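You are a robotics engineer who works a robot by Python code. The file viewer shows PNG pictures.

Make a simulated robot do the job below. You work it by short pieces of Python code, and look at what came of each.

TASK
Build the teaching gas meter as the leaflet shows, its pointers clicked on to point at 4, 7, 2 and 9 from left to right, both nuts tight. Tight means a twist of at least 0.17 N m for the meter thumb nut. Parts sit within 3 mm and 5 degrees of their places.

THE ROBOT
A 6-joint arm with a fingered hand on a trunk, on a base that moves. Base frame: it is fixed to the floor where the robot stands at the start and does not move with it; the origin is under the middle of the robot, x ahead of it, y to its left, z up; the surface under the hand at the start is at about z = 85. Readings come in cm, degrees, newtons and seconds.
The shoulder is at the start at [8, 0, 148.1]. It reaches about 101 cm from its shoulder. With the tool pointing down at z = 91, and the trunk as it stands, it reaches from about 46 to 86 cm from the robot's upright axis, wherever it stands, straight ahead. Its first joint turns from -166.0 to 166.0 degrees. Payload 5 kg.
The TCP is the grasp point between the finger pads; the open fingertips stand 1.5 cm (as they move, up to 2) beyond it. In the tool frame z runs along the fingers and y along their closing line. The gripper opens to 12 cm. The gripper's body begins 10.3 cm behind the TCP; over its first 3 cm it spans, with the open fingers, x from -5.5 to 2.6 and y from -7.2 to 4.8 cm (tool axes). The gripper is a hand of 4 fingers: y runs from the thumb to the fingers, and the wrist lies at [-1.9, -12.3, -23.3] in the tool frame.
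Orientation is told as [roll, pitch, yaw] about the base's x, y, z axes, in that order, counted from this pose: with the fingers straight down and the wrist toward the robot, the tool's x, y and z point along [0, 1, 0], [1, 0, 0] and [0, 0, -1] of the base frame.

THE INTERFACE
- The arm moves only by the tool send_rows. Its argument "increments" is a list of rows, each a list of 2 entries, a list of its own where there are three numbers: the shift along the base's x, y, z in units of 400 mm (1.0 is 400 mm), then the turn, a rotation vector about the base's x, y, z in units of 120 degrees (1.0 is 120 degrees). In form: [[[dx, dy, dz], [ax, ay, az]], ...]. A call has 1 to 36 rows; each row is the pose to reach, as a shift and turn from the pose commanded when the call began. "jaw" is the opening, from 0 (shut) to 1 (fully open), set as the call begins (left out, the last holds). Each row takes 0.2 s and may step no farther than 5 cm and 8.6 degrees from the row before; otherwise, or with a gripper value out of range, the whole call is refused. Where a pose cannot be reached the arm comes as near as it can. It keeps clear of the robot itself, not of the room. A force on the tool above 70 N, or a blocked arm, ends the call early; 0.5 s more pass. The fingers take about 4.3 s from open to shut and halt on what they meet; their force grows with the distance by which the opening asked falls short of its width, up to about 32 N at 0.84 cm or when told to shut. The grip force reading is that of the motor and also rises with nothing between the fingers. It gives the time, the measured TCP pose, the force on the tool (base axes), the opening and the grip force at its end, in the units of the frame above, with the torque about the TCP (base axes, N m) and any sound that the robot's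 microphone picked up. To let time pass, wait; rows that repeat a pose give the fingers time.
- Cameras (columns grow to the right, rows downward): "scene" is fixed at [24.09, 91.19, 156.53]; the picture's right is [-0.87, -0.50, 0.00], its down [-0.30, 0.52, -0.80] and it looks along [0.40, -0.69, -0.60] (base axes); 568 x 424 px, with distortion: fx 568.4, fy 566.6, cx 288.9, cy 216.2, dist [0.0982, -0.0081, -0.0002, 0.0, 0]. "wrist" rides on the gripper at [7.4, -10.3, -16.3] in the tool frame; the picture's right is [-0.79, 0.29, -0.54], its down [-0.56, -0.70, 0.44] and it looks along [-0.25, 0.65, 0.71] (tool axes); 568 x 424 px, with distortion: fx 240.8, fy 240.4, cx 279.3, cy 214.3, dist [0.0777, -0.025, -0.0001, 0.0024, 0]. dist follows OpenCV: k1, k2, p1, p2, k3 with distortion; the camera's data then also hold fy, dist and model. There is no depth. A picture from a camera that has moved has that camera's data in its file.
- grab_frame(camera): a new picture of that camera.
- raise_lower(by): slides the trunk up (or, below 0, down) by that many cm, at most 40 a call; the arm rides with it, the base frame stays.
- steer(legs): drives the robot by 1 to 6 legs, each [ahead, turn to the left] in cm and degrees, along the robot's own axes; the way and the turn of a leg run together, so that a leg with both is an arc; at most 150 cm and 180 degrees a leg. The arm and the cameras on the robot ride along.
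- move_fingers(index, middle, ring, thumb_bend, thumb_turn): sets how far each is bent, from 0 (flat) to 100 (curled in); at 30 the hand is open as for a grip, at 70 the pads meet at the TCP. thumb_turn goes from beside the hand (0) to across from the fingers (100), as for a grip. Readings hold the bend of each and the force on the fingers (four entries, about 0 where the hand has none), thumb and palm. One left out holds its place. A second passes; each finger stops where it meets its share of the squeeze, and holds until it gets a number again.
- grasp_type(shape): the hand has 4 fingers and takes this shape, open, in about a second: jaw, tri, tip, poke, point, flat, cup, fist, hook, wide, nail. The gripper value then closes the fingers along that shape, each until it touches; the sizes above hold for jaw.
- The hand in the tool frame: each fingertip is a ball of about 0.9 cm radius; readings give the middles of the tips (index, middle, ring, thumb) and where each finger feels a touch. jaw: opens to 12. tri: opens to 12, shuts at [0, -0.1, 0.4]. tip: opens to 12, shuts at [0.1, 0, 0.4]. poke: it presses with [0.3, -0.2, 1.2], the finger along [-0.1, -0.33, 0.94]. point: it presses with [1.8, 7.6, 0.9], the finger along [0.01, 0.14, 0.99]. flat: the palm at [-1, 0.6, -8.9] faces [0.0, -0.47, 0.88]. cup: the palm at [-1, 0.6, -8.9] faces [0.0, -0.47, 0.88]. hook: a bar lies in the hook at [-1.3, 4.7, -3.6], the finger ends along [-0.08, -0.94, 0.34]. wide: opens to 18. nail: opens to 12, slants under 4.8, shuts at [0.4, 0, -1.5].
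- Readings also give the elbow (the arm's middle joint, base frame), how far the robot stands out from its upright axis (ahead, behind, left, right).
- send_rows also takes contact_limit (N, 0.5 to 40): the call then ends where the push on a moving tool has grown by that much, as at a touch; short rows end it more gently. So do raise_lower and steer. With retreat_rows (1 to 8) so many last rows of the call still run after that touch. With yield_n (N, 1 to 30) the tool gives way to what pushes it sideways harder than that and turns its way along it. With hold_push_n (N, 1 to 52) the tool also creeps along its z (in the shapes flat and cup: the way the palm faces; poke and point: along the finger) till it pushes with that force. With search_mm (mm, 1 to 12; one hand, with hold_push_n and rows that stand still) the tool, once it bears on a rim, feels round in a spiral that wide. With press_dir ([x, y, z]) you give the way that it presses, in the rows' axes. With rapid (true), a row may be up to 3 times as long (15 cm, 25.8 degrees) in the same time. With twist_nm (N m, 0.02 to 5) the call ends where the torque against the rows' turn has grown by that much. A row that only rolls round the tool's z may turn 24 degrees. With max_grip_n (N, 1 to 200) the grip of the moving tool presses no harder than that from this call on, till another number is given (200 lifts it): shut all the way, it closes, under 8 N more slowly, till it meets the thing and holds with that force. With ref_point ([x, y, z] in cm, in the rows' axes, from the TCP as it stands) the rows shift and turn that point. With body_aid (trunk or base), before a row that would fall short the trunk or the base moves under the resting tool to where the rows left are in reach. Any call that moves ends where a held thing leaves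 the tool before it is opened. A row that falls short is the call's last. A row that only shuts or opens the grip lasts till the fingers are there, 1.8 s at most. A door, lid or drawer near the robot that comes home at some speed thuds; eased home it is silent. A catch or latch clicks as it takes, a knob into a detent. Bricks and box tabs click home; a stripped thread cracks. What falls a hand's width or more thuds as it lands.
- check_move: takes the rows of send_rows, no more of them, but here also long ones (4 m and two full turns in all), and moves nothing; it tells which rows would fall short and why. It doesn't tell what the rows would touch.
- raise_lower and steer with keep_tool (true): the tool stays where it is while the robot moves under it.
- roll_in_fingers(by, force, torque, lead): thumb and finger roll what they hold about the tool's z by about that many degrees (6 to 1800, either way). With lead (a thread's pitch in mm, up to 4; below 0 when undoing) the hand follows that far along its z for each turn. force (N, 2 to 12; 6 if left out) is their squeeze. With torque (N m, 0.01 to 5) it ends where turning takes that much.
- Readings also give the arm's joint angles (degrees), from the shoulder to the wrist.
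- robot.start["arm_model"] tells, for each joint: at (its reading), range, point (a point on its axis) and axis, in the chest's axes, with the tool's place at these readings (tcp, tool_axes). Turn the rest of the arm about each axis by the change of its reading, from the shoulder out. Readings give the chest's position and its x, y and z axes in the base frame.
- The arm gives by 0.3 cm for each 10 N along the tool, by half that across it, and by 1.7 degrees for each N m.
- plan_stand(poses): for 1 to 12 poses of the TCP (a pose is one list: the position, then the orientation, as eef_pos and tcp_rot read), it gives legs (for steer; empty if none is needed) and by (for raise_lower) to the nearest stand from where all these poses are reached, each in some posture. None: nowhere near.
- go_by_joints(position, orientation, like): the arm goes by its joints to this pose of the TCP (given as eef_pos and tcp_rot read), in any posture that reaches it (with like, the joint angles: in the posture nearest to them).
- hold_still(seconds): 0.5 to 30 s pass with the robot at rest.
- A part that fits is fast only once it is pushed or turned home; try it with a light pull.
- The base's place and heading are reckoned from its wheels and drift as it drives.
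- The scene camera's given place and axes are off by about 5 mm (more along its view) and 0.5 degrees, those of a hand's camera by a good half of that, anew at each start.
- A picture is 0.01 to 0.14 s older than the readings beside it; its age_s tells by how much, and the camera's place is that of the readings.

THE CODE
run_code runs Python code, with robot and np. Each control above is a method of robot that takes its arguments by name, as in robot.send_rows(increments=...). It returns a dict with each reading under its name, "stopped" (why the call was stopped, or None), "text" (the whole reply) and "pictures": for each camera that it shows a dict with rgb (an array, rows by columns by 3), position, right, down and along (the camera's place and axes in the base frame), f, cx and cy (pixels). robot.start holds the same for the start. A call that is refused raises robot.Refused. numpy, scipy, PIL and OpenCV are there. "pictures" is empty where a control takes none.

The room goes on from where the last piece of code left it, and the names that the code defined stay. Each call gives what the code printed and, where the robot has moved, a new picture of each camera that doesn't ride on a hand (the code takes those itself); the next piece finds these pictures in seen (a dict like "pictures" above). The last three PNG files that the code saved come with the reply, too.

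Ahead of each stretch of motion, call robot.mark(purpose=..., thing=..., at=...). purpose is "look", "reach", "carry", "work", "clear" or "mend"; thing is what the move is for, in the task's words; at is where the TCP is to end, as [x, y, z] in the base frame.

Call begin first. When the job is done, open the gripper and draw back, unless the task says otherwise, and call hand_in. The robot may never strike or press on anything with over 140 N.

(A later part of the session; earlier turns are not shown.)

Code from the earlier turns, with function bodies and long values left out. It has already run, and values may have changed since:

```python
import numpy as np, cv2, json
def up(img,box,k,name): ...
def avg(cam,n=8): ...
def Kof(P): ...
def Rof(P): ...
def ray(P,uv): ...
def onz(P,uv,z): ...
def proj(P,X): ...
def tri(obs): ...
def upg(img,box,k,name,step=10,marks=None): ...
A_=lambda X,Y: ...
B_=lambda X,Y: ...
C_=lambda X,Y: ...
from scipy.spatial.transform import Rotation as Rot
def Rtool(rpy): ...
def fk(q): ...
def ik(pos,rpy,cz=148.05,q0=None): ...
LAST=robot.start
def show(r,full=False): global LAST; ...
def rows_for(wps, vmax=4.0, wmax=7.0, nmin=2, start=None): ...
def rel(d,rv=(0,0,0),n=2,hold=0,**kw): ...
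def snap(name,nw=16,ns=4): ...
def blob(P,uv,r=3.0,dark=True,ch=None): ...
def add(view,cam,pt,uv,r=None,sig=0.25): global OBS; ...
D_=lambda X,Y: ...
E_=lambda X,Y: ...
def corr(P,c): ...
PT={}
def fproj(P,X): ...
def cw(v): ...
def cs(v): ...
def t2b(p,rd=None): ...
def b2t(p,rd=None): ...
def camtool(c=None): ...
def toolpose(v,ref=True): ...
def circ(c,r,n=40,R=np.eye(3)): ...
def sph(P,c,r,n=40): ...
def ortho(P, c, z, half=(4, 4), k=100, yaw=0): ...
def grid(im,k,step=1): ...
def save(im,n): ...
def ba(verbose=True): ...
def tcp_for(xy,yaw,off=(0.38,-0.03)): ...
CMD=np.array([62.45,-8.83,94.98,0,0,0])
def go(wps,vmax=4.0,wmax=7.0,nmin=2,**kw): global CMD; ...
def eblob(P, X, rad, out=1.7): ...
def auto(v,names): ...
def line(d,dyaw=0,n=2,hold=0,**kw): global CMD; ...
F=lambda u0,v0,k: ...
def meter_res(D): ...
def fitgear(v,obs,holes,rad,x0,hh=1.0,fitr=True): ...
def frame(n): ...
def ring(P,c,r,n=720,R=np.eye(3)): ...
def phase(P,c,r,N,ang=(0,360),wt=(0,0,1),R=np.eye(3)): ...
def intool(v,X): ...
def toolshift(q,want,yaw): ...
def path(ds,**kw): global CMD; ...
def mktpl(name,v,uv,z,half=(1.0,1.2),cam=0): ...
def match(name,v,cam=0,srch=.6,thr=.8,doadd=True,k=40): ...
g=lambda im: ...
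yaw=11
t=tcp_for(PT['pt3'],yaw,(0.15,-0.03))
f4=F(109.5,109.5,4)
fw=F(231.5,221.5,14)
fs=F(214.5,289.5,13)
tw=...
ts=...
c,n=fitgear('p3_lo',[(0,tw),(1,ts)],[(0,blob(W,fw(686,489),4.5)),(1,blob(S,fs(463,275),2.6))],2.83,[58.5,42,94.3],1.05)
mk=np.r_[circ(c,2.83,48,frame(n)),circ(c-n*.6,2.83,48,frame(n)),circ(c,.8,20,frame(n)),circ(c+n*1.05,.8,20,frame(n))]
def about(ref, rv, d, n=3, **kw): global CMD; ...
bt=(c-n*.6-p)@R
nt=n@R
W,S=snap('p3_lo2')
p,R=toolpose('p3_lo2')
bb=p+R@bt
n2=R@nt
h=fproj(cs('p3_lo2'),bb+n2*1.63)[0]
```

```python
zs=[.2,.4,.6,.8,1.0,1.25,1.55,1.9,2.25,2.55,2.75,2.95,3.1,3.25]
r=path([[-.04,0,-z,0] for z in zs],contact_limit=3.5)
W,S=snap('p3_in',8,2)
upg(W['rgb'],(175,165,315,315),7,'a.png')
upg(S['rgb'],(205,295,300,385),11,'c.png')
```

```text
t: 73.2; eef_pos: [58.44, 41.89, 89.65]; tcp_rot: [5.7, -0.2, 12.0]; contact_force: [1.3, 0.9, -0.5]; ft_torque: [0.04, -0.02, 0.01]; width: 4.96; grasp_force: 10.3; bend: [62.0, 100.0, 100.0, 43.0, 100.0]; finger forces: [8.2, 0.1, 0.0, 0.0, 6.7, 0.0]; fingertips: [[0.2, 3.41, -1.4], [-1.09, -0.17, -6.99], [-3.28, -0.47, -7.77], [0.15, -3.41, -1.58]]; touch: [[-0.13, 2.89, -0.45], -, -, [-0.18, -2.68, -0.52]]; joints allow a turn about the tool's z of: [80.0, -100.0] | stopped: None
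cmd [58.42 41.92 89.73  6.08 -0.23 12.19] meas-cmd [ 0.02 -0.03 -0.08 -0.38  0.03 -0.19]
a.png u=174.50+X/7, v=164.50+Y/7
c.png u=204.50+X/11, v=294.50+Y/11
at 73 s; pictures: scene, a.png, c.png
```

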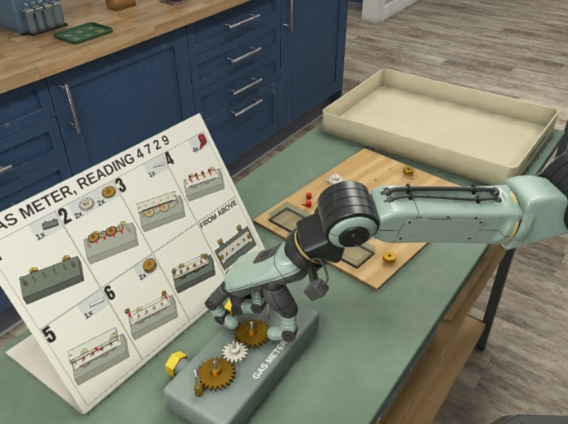

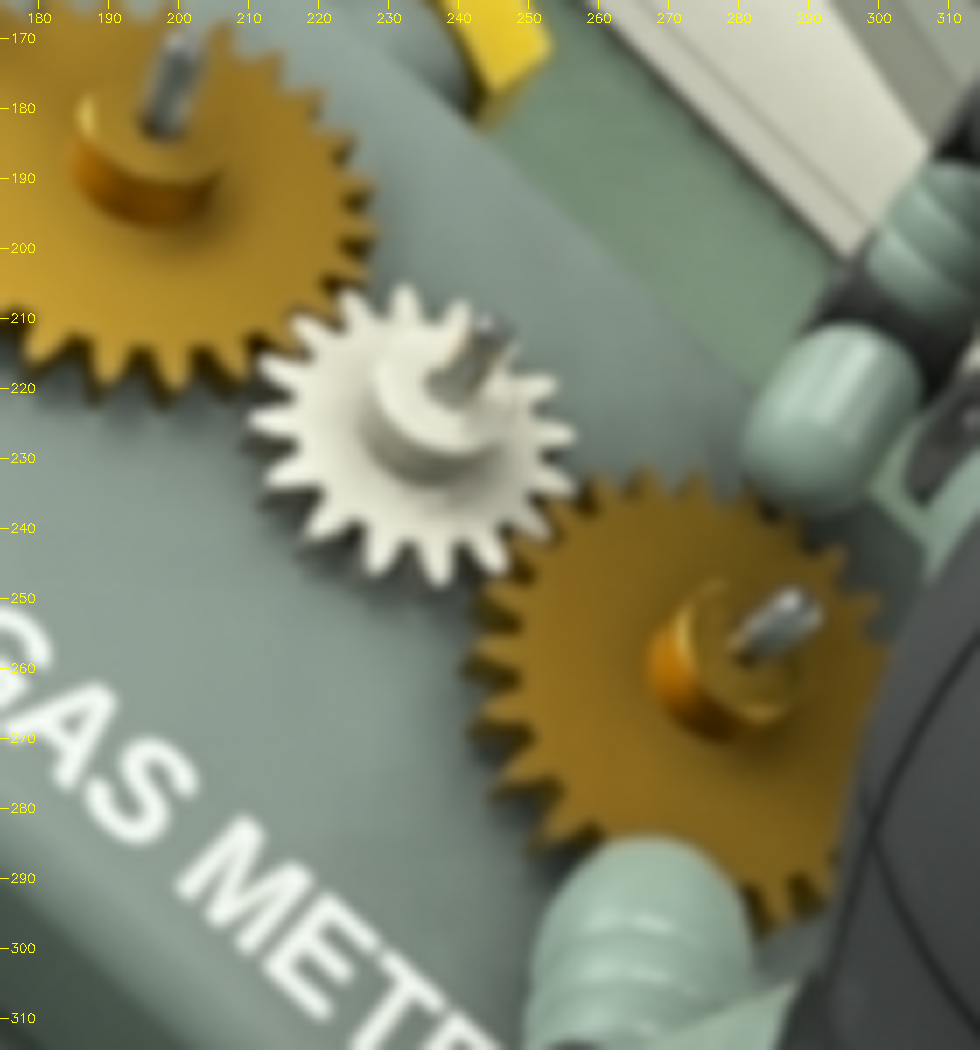

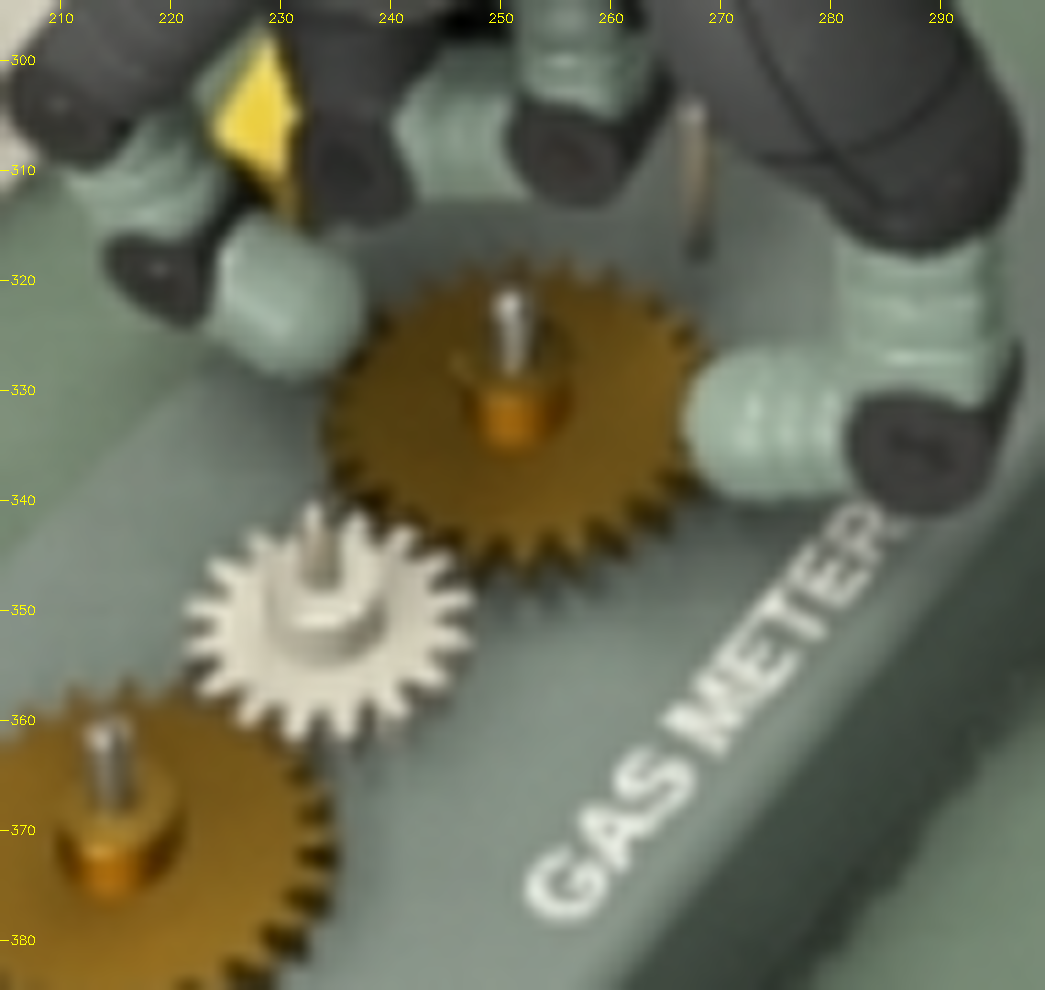

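```python
robot.mark(purpose='clear',thing='brass gear',at=[CMD[0],CMD[1],CMD[2]+.1])
path([[0,0,.03,0],[0,0,.1,0]],jaw=5.4/12)
yaw=-15.2;t=tcp_for(PT['white2'],yaw,(0.27,-0.1))
robot.mark(purpose='reach',thing='white gear',at=[t[0],t[1],85.3])
go([[CMD[0],CMD[1],96.5,4,0,12],[60,32,99,8],[68,-2,95,-12],[t[0],t[1],90,yaw],[t[0],t[1],87.4,yaw]])
W,S=snap('g4_hi')
auto('g4_hi',['white2'])
q=intool('g4_hi',eblob(cw('g4_hi'),PT['white2'],.23));print(q)
upg(W['rgb'],(0,0,568,424),2,'a.png',50)
upg(S['rgb'],(180,290,300,400),9,'c.png')
print([phase(cs('g4_hi'),PT['pb3']+[0,0,.6],2.6,24,a,(1,0,-1)) for a in((0,360),(180,360))],phase(cs('g4_hi'),PT['pb2']+[0,0,.6],1.78,16))
```

```text
t: 74.5; eef_pos: [58.43, 41.91, 89.64]; tcp_rot: [5.7, -0.2, 12.0]; contact_force: [0.7, -0.7, 0.0]; ft_torque: [0.0, 0.0, -0.03]; width: 5.37; grasp_force: 0.1; bend: [59.0, 94.0, 96.0, 41.0, 100.0]; finger forces: [0.0, 0.0, 0.0, 0.0, 0.0, 0.0]; fingertips: [[0.02, 3.53, -1.02], [-1.19, -0.57, -5.76], [-3.25, -0.88, -6.75], [0.09, -3.72, -1.12]]; joints allow a turn about the tool's z of: [80.0, -100.0] | stopped: None
cmd [58.42 41.92 89.83  6.08 -0.23 12.19] meas-cmd [ 0.01 -0.01 -0.19 -0.38  0.03 -0.19]
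t: 81.5; eef_pos: [69.35, -8.89, 87.35]; tcp_rot: [-0.1, 0.2, -15.0]; contact_force: [0.5, 0.7, -0.1]; ft_torque: [-0.02, -0.03, 0.0]; width: 5.37; grasp_force: 0.0; bend: [59.0, 93.0, 95.0, 41.0, 100.0]; finger forces: [0.0, 0.1, 0.0, 0.1, 0.0, 0.0]; fingertips: [[0.02, 3.53, -1.02], [-1.13, -0.47, -5.59], [-3.37, -0.82, -6.59], [0.09, -3.72, -1.12]]; joints allow a turn about the tool's z of: [100.0, -90.0] | stopped: None
cmd [ 69.27  -8.92  87.4    0.     0.   -15.2 ] meas-cmd [ 0.08  0.03 -0.05 -0.1   0.2   0.2 ]
white2 [0.04 0.05]; 
[ 0.27324197  0.00273331 -0.14237754]
a.png u=-0.50+X/2, v=-0.50+Y/2
c.png u=179.50+X/9, v=289.50+Y/9
[(np.float64(4.31), np.float64(2.3)), (np.float64(3.84), np.float64(2.1))] (np.float64(-1.24), np.float64(24.6))
at 82 s; pictures: scene, a.png, c.png
```

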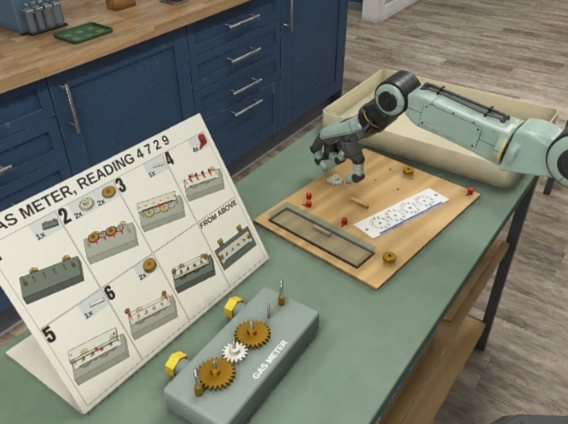

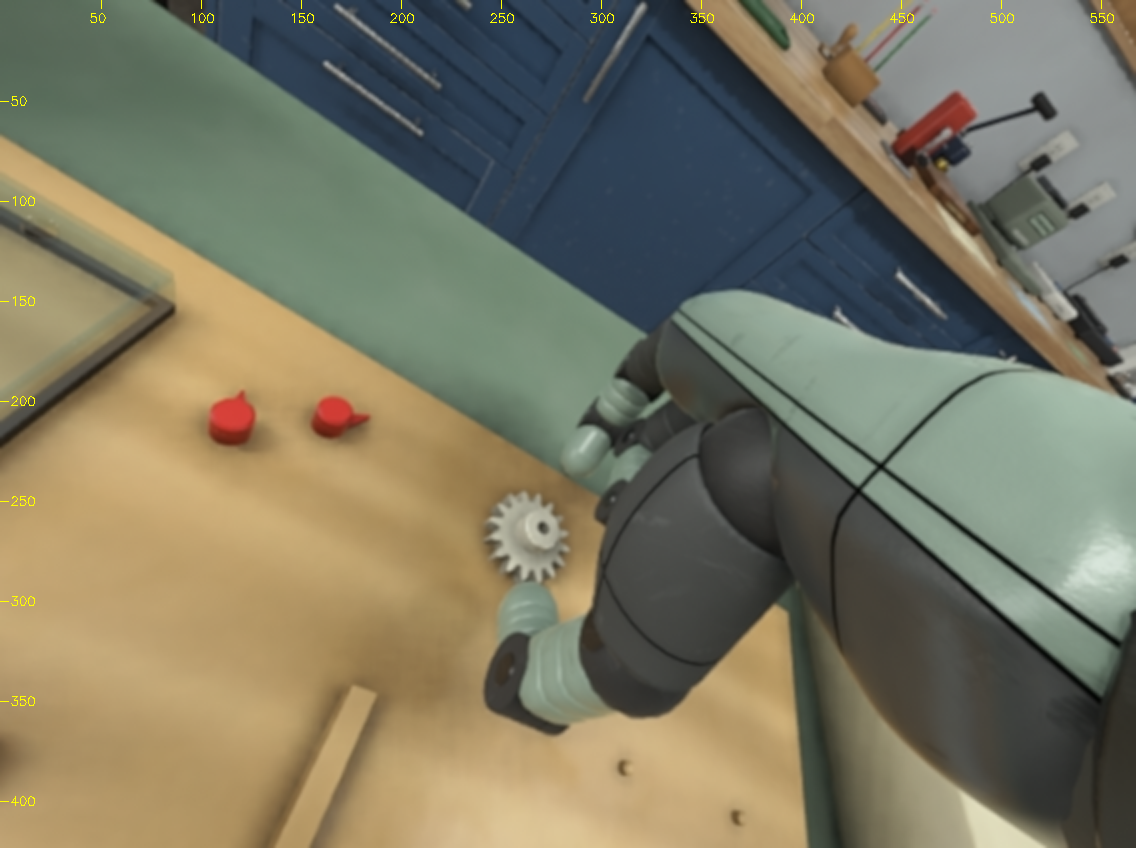

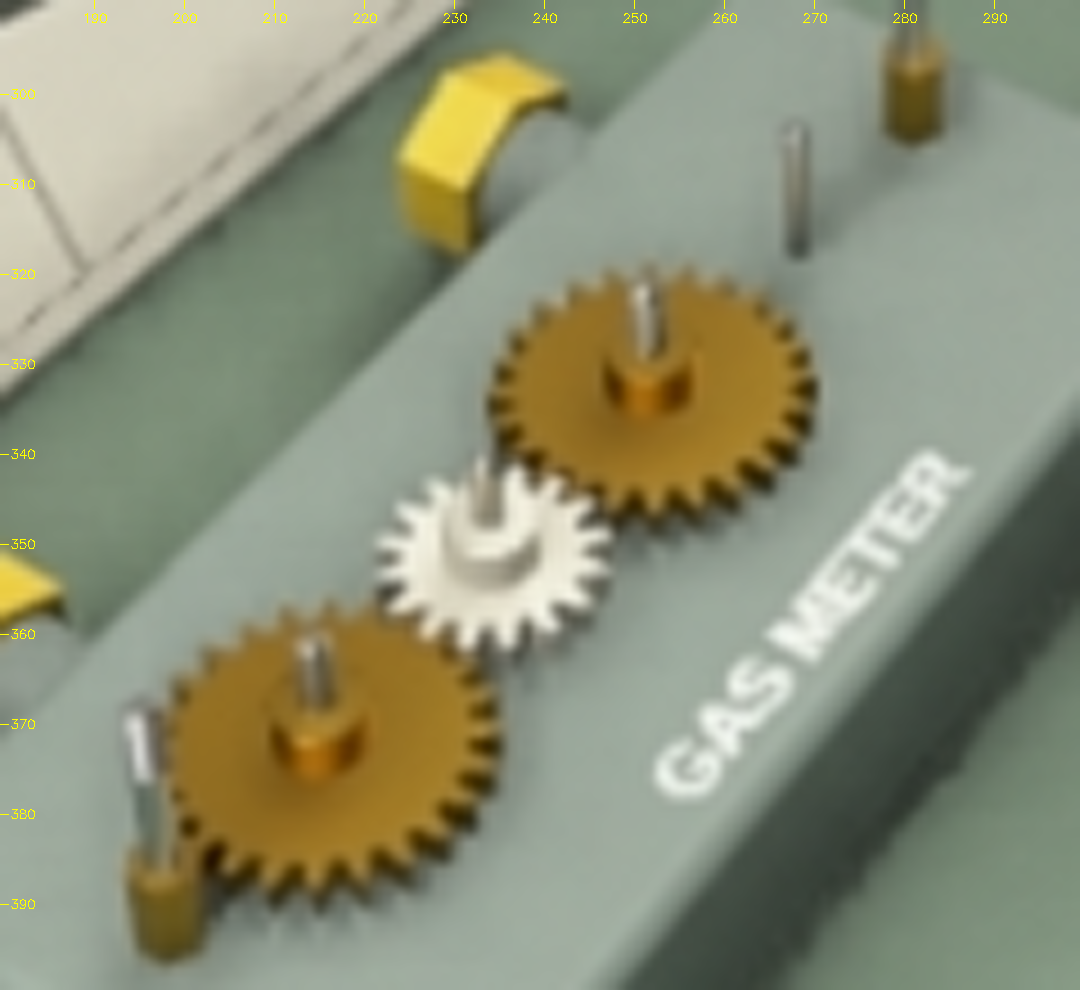

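```python
d=toolshift(q,(0.3,-0.1),-15)
r=path([[d[0],d[1],-z,0] for z in (.3,.7,1.1,1.5,1.75,1.9,2.03,2.16,2.3,2.45,2.6)],contact_limit=2.5,jaw=4.5/12)
r=path([[0,0,0,0]]*3,jaw=0,max_grip_n=7,hold_push_n=2)
W,S=snap('g4_grip',8,2)
c=eblob(cw('g4_grip'),PT['white2'],.23);qg=intool('g4_grip',c);print(c,qg,fproj(cw('g4_grip'),c))
print([phase(cw('g4_grip'),c-[0,0,1.05],1.78,16,a) for a in((30,120),(220,310))])
upg(W['rgb'],(225,210,315,320),8,'b.png')
```

```text
t: 84.0; eef_pos: [69.52, -8.97, 85.5]; tcp_rot: [-0.1, 0.1, -15.0]; contact_force: [-0.6, -0.3, 1.1]; ft_torque: [0.04, -0.05, 0.02]; width: 4.5; grasp_force: 0.1; bend: [65.0, 93.0, 95.0, 45.0, 100.0]; finger forces: [1.0, 0.0, 0.0, 0.0, 0.0, 0.0]; fingertips: [[0.32, 3.19, -1.48], [-1.13, -0.47, -5.59], [-3.3, -0.79, -6.54], [0.2, -3.13, -1.72]]; touch: [[0.66, 2.72, -0.46], -, -, -]; joints allow a turn about the tool's z of: [90.0, -90.0]; stopped in row 10: the force on the tool changed by as much as was asked; the commanded pose now lies on the row's line, as far along as the tool got | stopped: stopped in row 10: the force on the tool changed by as much as was asked; the commanded pose now lies on the row's line, as far along as the tool got
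cmd [ 69.36  -8.97  85.5    0.     0.   -15.2 ] meas-cmd [ 0.16  0.    0.   -0.1   0.1   0.2 ]
t: 86.0; eef_pos: [69.51, -8.95, 85.51]; tcp_rot: [-0.1, 0.2, -14.9]; contact_force: [0.8, 0.8, 3.1]; mean force: [-0.25, 0.35, 2.78]; ft_torque: [0.04, 0.02, 0.0]; width: 3.1; grasp_force: 7.2; bend: [71.0, 100.0, 100.0, 48.0, 100.0]; finger forces: [7.4, 0.1, 0.0, 0.0, 7.7, 0.0]; fingertips: [[0.33, 2.49, -1.47], [-1.07, -0.4, -6.77], [-3.27, -0.68, -7.55], [0.29, -2.67, -1.57]]; touch: [[0.03, 1.88, -0.9], -, -, [0.09, -1.98, -0.84]]; joints allow a turn about the tool's z of: [90.0, -90.0] | stopped: None
cmd [ 69.36  -8.97  85.51   0.     0.   -15.2 ] meas-cmd [ 0.15  0.02  0.   -0.1   0.2   0.3 ]
[69.39691885 -8.56721515 87.69527575] [ 0.36341653 -0.10084371 -2.12913272] [[283.40604671 256.18954063]]
[(np.float64(-5.07), np.float64(15.9)), (np.float64(-1.74), np.float64(14.6))]
b.png u=224.50+X/8, v=209.50+Y/8
at 86 s; pictures: scene, b.png
```

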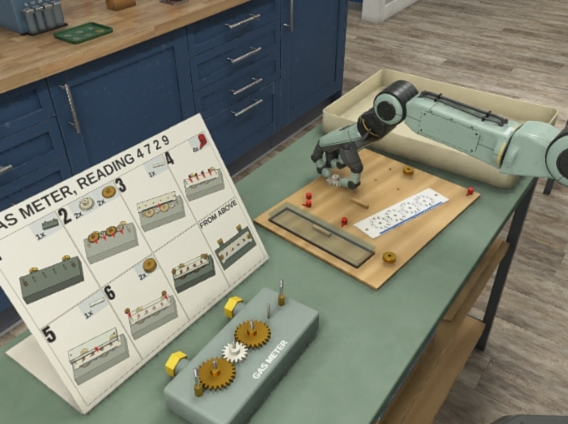

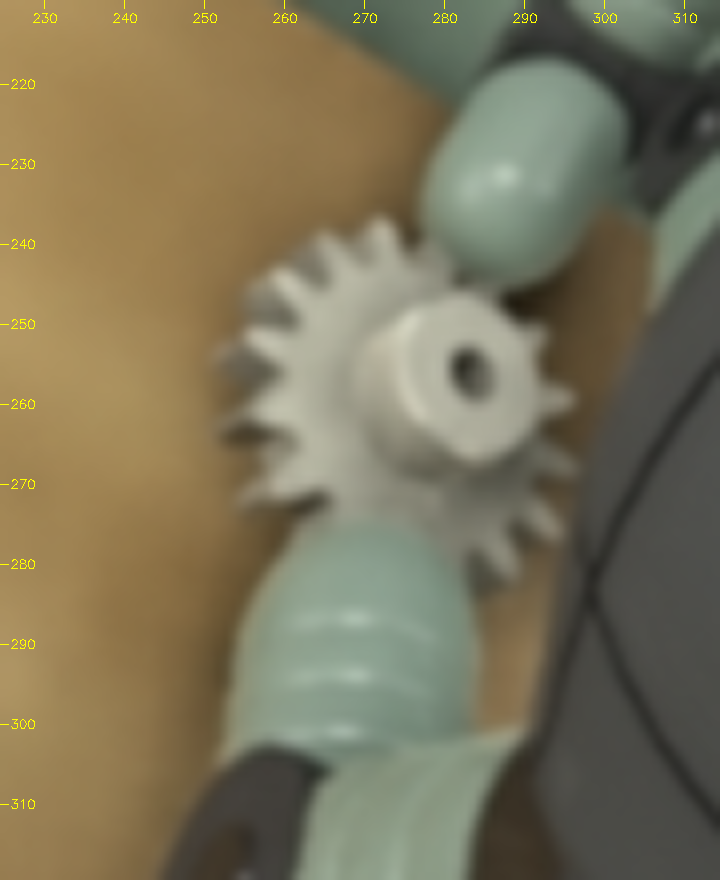

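```python
yaw=30.2;t=tcp_for(PT['pt4'],yaw,(0.34,-0.08))
robot.mark(purpose='carry',thing='white gear',at=[t[0],t[1],89.4])
go([[CMD[0],CMD[1],88.5,-15],[66.5,1,96,-5],[59.5,31,99,25],[t[0],t[1],96.5,yaw],[t[0],t[1],92.9,yaw]])
W,S=snap('p4_lo')
print(blob(W,(283,256),4.5))
for n_ in('tx1','tx2','tx3'): match(n_,'p4_lo')
ba(['pt4'])
upg(W['rgb'],(110,60,380,380),3.5,'a.png',marks=fproj(cw('p4_lo'),[PT[k] for k in('studL','colL','pt1','pb4','pt2','pt3','colR','studR','baseR')]))
upg(W['rgb'],(235,225,305,295),14,'b.png')
upg(S['rgb'],(235,260,305,330),14,'c.png')
```

```text
t: 92.1; eef_pos: [58.44, 37.23, 92.68]; tcp_rot: [-0.3, 0.4, 30.2]; contact_force: [0.1, -0.7, 1.0]; ft_torque: [0.03, -0.02, 0.01]; width: 3.06; grasp_force: 5.0; bend: [71.0, 99.0, 100.0, 48.0, 100.0]; finger forces: [4.9, 0.0, 0.0, 0.0, 4.9, 0.1]; fingertips: [[0.35, 2.33, -1.48], [-1.12, -0.41, -6.76], [-3.29, -0.57, -7.5], [0.29, -2.67, -1.57]]; touch: [[0.07, 1.9, -0.94], -, -, [0.08, -2.05, -0.79]]; joints allow a turn about the tool's z of: [110.0, -100.0] | stopped: None
cmd [58.48 37.36 92.9   0.    0.   30.2 ] meas-cmd [-0.04 -0.13 -0.22 -0.3   0.4   0.  ]
[283.1030427  256.65712094]
tx1 [-0.14  0.18] 0.94; tx2 [-0.15  0.17] 0.89; tx3 [-0.15  0.16] 0.95; w [ 0.47 -0.05  0.23 -0.3  -0.02  0.16] sd [0.05 0.05 0.08 0.11 0.12 0.08] s [ 0.56 -0.38 -0.26 -0.22  0.2   0.47] cost 51.6 n 141
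p3_lo [-0.01  0.03 -0.07  0.05  0.02 -0.  ]
p3_lo2 [-0.02  0.01  0.02  0.    0.01 -0.01]
g4_hi [ 0.02  0.03 -0.01  0.02 -0.01  0.  ]
p4_lo [ 0.12  0.05  0.07  0.03 -0.1   0.03]
pt4 [58.23 37.61 92.6 ] [0.06 0.05 0.08] [0.3]
a.png u=109.50+X/3.5, v=59.50+Y/3.5
b.png u=234.50+X/14, v=224.50+Y/14
c.png u=234.50+X/14, v=259.50+Y/14
at 92 s; pictures: scene, a.png, b.png, c.png
```

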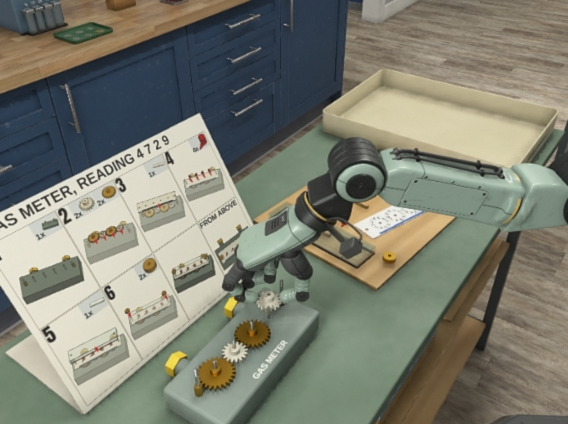

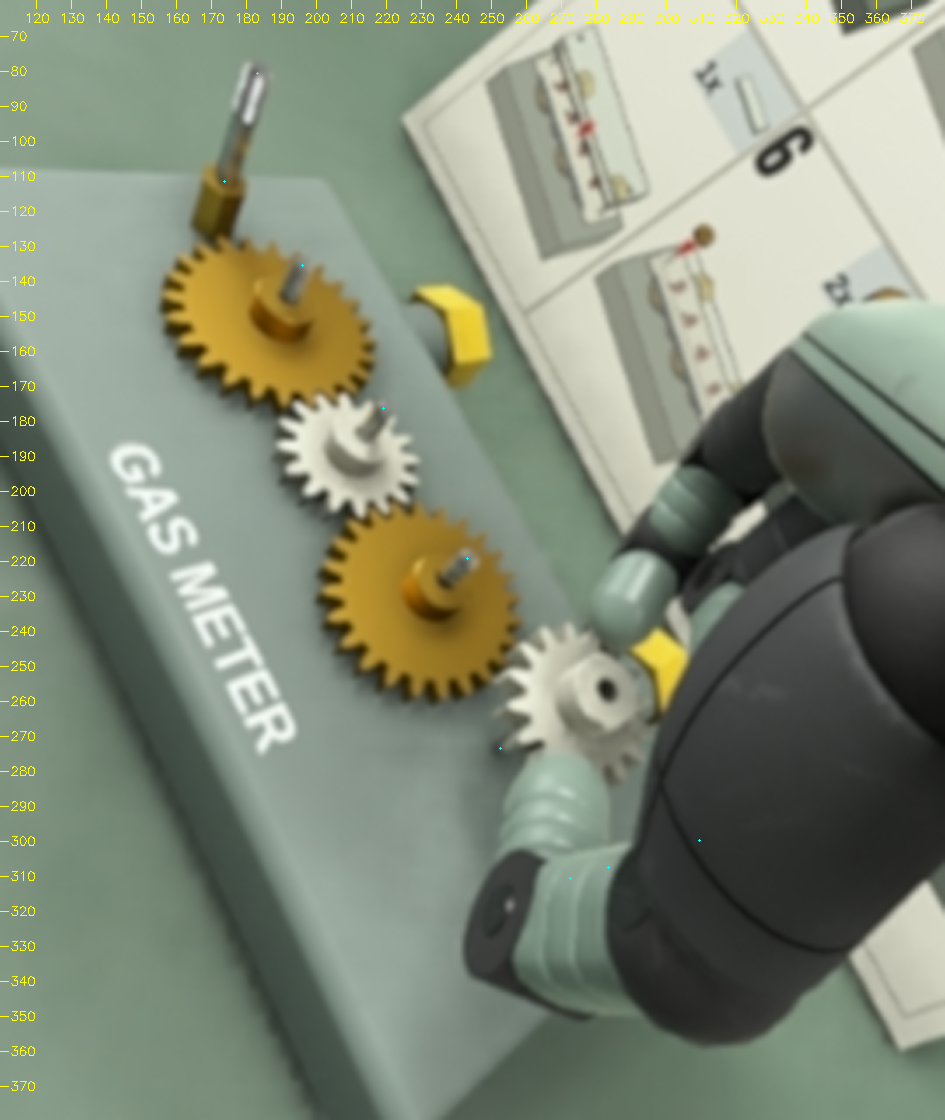

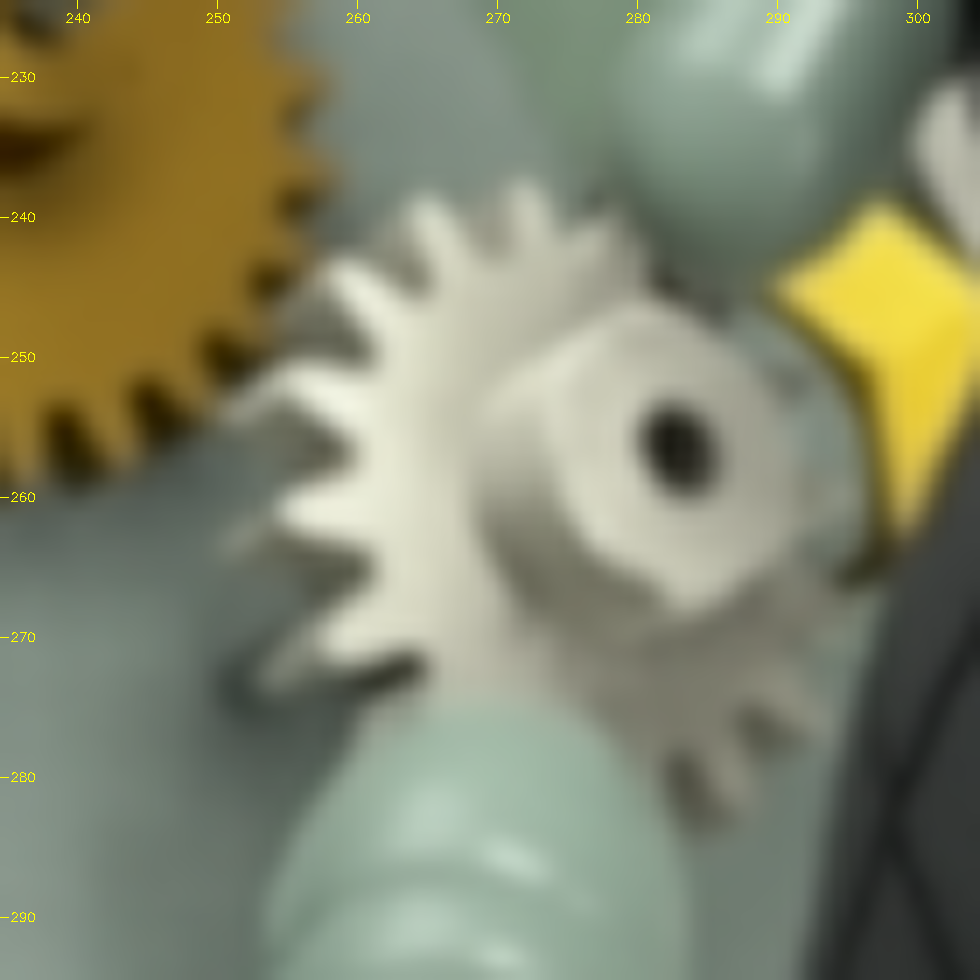

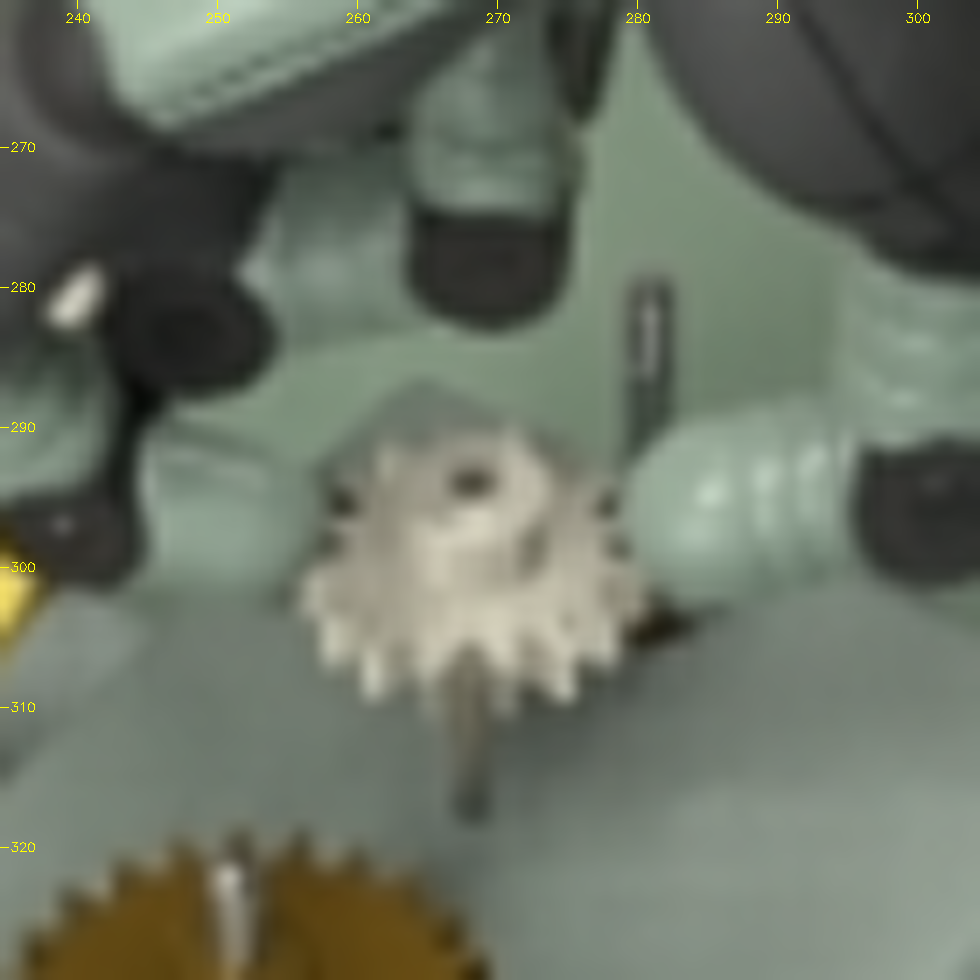

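```python
def tiles(v,names,name='a.png',h=11,k=14,cam=0,pts=None):
    P=(cs if cam else cw)(v);ims=[];org={}
    for i,n in enumerate(names):
        u=fproj(P,PT[n] if pts is None else pts[i])[0];g=(np.arange(2*h*k)+.5)/k-h
        X,Y=np.meshgrid(u[0]+g,u[1]+g);im=cv2.remap(P['rgb'],X.astype(np.float32),Y.astype(np.float32),cv2.INTER_CUBIC)
        cv2.drawMarker(im,(h*k,h*k),(0,255,255),0,9,1);cv2.putText(im,n,(4,14),0,.5,(255,255,0),1);ims.append(im)
        org[n]=F(u[0]-h-(i%4)*2*h,u[1]-h-(i//4)*2*h,k)
    while len(ims)%4: ims.append(0*ims[0])
    save(np.vstack([np.hstack(ims[i:i+4]) for i in range(0,len(ims),4)]),name);return org
org=tiles('p4_lo',['studL','colL','pt1','pt2','pt3','pb4'])
```

```text
at 92 s; pictures: a.png
```

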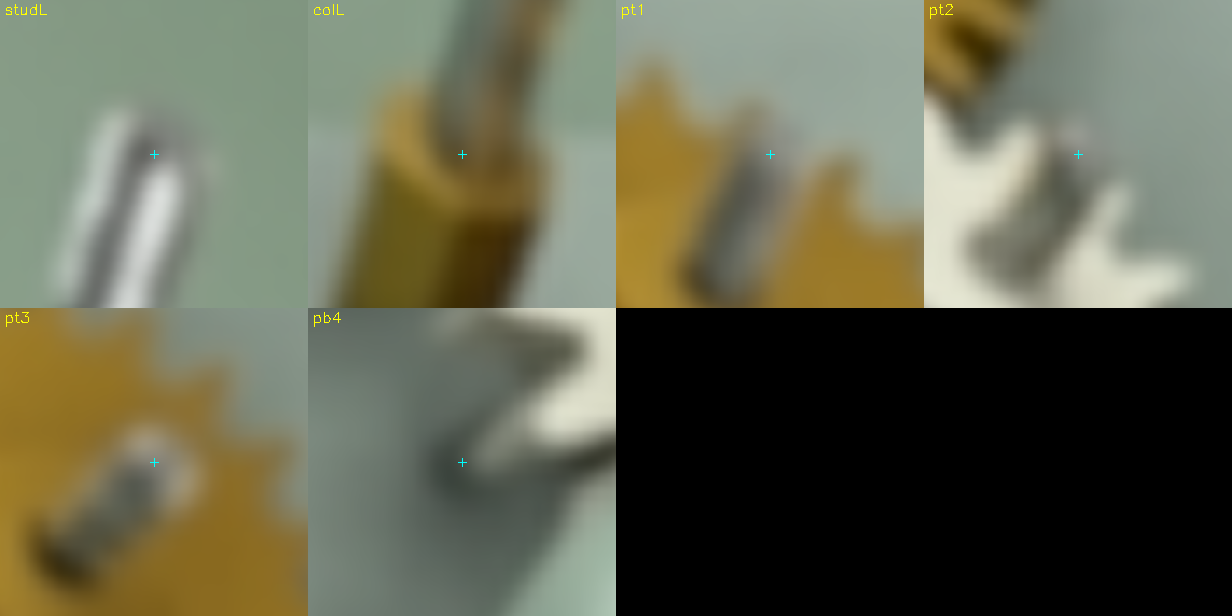

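```python
uw=blob(W,(283,256),4.5);us=blob(S,(268.2,293.9),2.5)
X,res=tri([(cw('p4_lo'),uw),(cs('p4_lo'),us)]);print(X,res,intool('p4_lo',X))
p,R=toolpose('p4_lo');Xg=p+R@np.array([.36,-.12,-2.12]);print(p,Xg)
d=PT['pt4']-(X+Xg)/2;print(d)
assert np.abs(d[:2]).max()<.25
tot=(X[2]+Xg[2])/2-1.63-89.71-.25;print(tot)
zs=np.r_[[.3,.55,.75,.95,1.15,1.4,1.7,2.05,2.4],np.linspace(2.7,tot,5)]
r=path([[d[0],d[1],-z,0] for z in zs],contact_limit=3)
W,S=snap('p4_in',8,2)
upg(W['rgb'],(195,175,315,315),7,'a.png')
upg(S['rgb'],(225,265,315,355),11,'c.png')
```

```text
[58.15897382 37.55363686 94.85193357] [array([ 0.3, -0.1]), array([0.1, 0.1])] [ 0.29354242 -0.05085648 -2.00536168]
[58.34416707 37.31619285 92.84705133] [58.06617666 37.57703153 94.96674105]
[ 0.11318465  0.04910567 -2.30457894]
3.3193373113695515
t: 95.2; eef_pos: [58.55, 37.46, 89.31]; tcp_rot: [-0.3, 0.3, 30.0]; contact_force: [-0.7, -0.6, 0.6]; ft_torque: [-0.08, -0.01, -0.02]; width: 3.15; grasp_force: 3.1; bend: [71.0, 98.0, 99.0, 48.0, 100.0]; finger forces: [3.4, 0.0, 0.0, 0.0, 3.8, 0.0]; fingertips: [[0.44, 2.49, -1.5], [-1.19, -0.42, -6.5], [-3.29, -0.75, -7.27], [0.29, -2.67, -1.57]]; touch: [[0.21, 1.91, -1.03], -, -, [0.03, -2.01, -0.87]]; joints allow a turn about the tool's z of: [100.0, -90.0] | stopped: None
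cmd [58.59 37.41 89.58  0.    0.   30.2 ] meas-cmd [-0.04  0.05 -0.27 -0.3   0.3  -0.2 ]
a.png u=194.50+X/7, v=174.50+Y/7
c.png u=224.50+X/11, v=264.50+Y/11
at 95 s; pictures: scene, a.png, c.png
```

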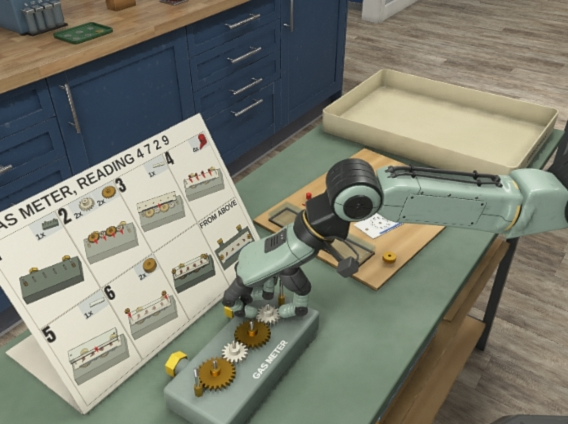

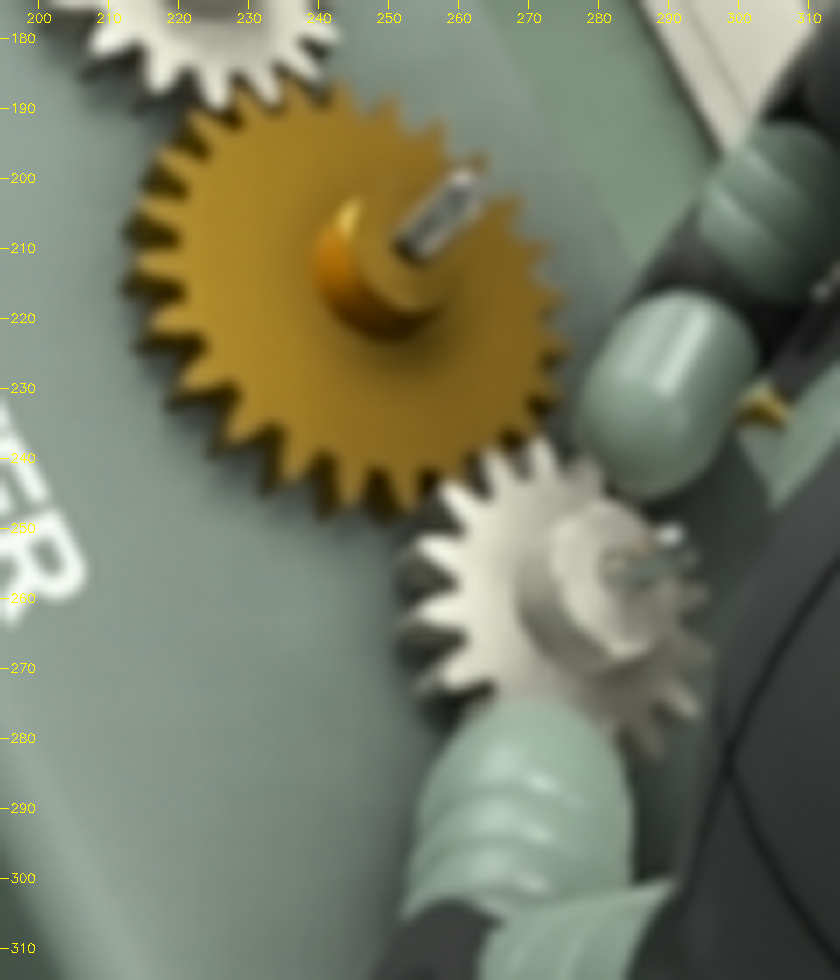

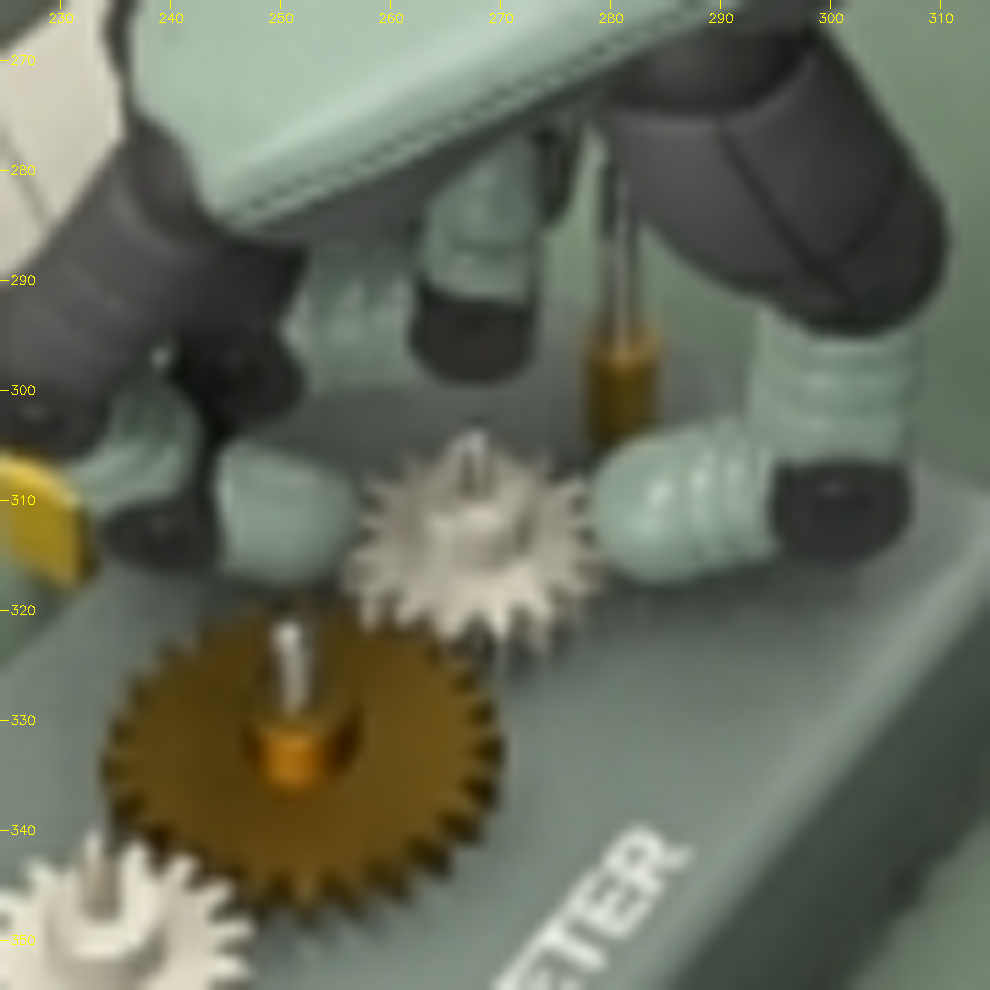

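```python
robot.mark(purpose='clear',thing='white gear',at=[CMD[0],CMD[1],96])
path([[0,0,0,0]]*2,jaw=3.9/12)
go([[CMD[0],CMD[1],95.5,30.2]],vmax=2.5)
pc=(PT['holeL']+PT['holeR'])/2;u=PT['holeL']-PT['holeR'];yaw=np.degrees(np.arctan2(u[1],u[0]))-90;print(pc,yaw,np.linalg.norm(PT['plc1']-PT['plc2']),np.linalg.norm(PT['plc1']-PT['plc3']))
print('corners rel',[(Rot.from_euler('z',-yaw,degrees=True).apply(PT[k]-pc)).round(2) for k in('plc1','plc2','plc3','hole1','hole4')])
t=tcp_for(pc,yaw,(0.05,-0.07))
robot.mark(purpose='reach',thing='dial plate',at=[t[0],t[1],85.8])
go([[57,27,98,22],[52.5,0,94,yaw+4],[t[0],t[1],90,yaw],[t[0],t[1],87.2,yaw]],jaw=5.3/12)
W,S=snap('pl_hi')
upg(W['rgb'],(0,0,568,424),2,'a.png',50)
upg(S['rgb'],(180,270,300,400),8,'c.png')
```

```text
t: 96.7; eef_pos: [58.56, 37.47, 89.33]; tcp_rot: [-0.3, 0.3, 30.0]; contact_force: [-0.1, -0.6, 0.3]; mean force: [-0.06, -0.23, 0.12]; ft_torque: [0.02, 0.0, 0.0]; width: 3.83; grasp_force: 0.1; bend: [68.0, 93.0, 95.0, 48.0, 100.0]; finger forces: [0.0, 0.1, 0.1, 0.0, 0.0, 0.0]; fingertips: [[0.27, 2.88, -1.45], [-1.24, -0.38, -5.61], [-3.26, -0.81, -6.6], [0.27, -3.02, -1.56]]; joints allow a turn about the tool's z of: [100.0, -90.0] | stopped: None
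cmd [58.59 37.41 89.58  0.    0.   30.2 ] meas-cmd [-0.03  0.06 -0.25 -0.3   0.3  -0.2 ]
t: 97.9; eef_pos: [58.58, 37.37, 95.48]; tcp_rot: [-0.3, 0.2, 30.0]; contact_force: [0.0, 0.3, 0.1]; ft_torque: [-0.01, 0.01, 0.0]; width: 3.84; grasp_force: 0.2; bend: [68.0, 93.0, 95.0, 48.0, 100.0]; finger forces: [0.0, 0.0, 0.0, 0.1, 0.0, 0.0]; fingertips: [[0.27, 2.88, -1.45], [-1.24, -0.38, -5.61], [-3.29, -0.73, -6.49], [0.27, -3.02, -1.56]]; joints allow a turn about the tool's z of: [110.0, -110.0] | stopped: None
cmd [58.59 37.41 95.5   0.    0.   30.2 ] meas-cmd [-0.01 -0.04 -0.02 -0.3   0.2  -0.2 ]
[51.71227358 -5.18695839 86.35520121] -22.708863932748528 5.8158951487489325 22.662322427808153
corners rel [array([ 2.9 , 11.33, -0.  ]), array([-2.92, 11.35, -0.  ]), array([  2.97, -11.33,   0.  ]), array([-0. ,  6.6, -0. ]), array([ 0.02, -6.6 ,  0.  ])]
t: 103.2; eef_pos: [51.86, -5.36, 86.97]; tcp_rot: [0.0, -0.1, -22.7]; contact_force: [1.3, 0.4, 0.1]; ft_torque: [-0.01, 0.04, -0.01]; width: 5.23; grasp_force: 0.1; bend: [59.0, 93.0, 95.0, 41.0, 100.0]; finger forces: [0.0, 0.0, 0.0, 0.1, 0.1, 0.0]; fingertips: [[0.14, 3.44, -1.11], [-1.24, -0.38, -5.61], [-3.29, -0.73, -6.49], [0.14, -3.6, -1.12]]; joints allow a turn about the tool's z of: [90.0, -130.0] | stopped: None
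cmd [ 51.76  -5.26  87.2    0.     0.   -22.71] meas-cmd [ 0.1  -0.1  -0.23  0.   -0.1   0.01]
a.png u=-0.50+X/2, v=-0.50+Y/2
c.png u=179.50+X/8, v=269.50+Y/8
at 103 s; pictures: scene, a.png, c.png
```

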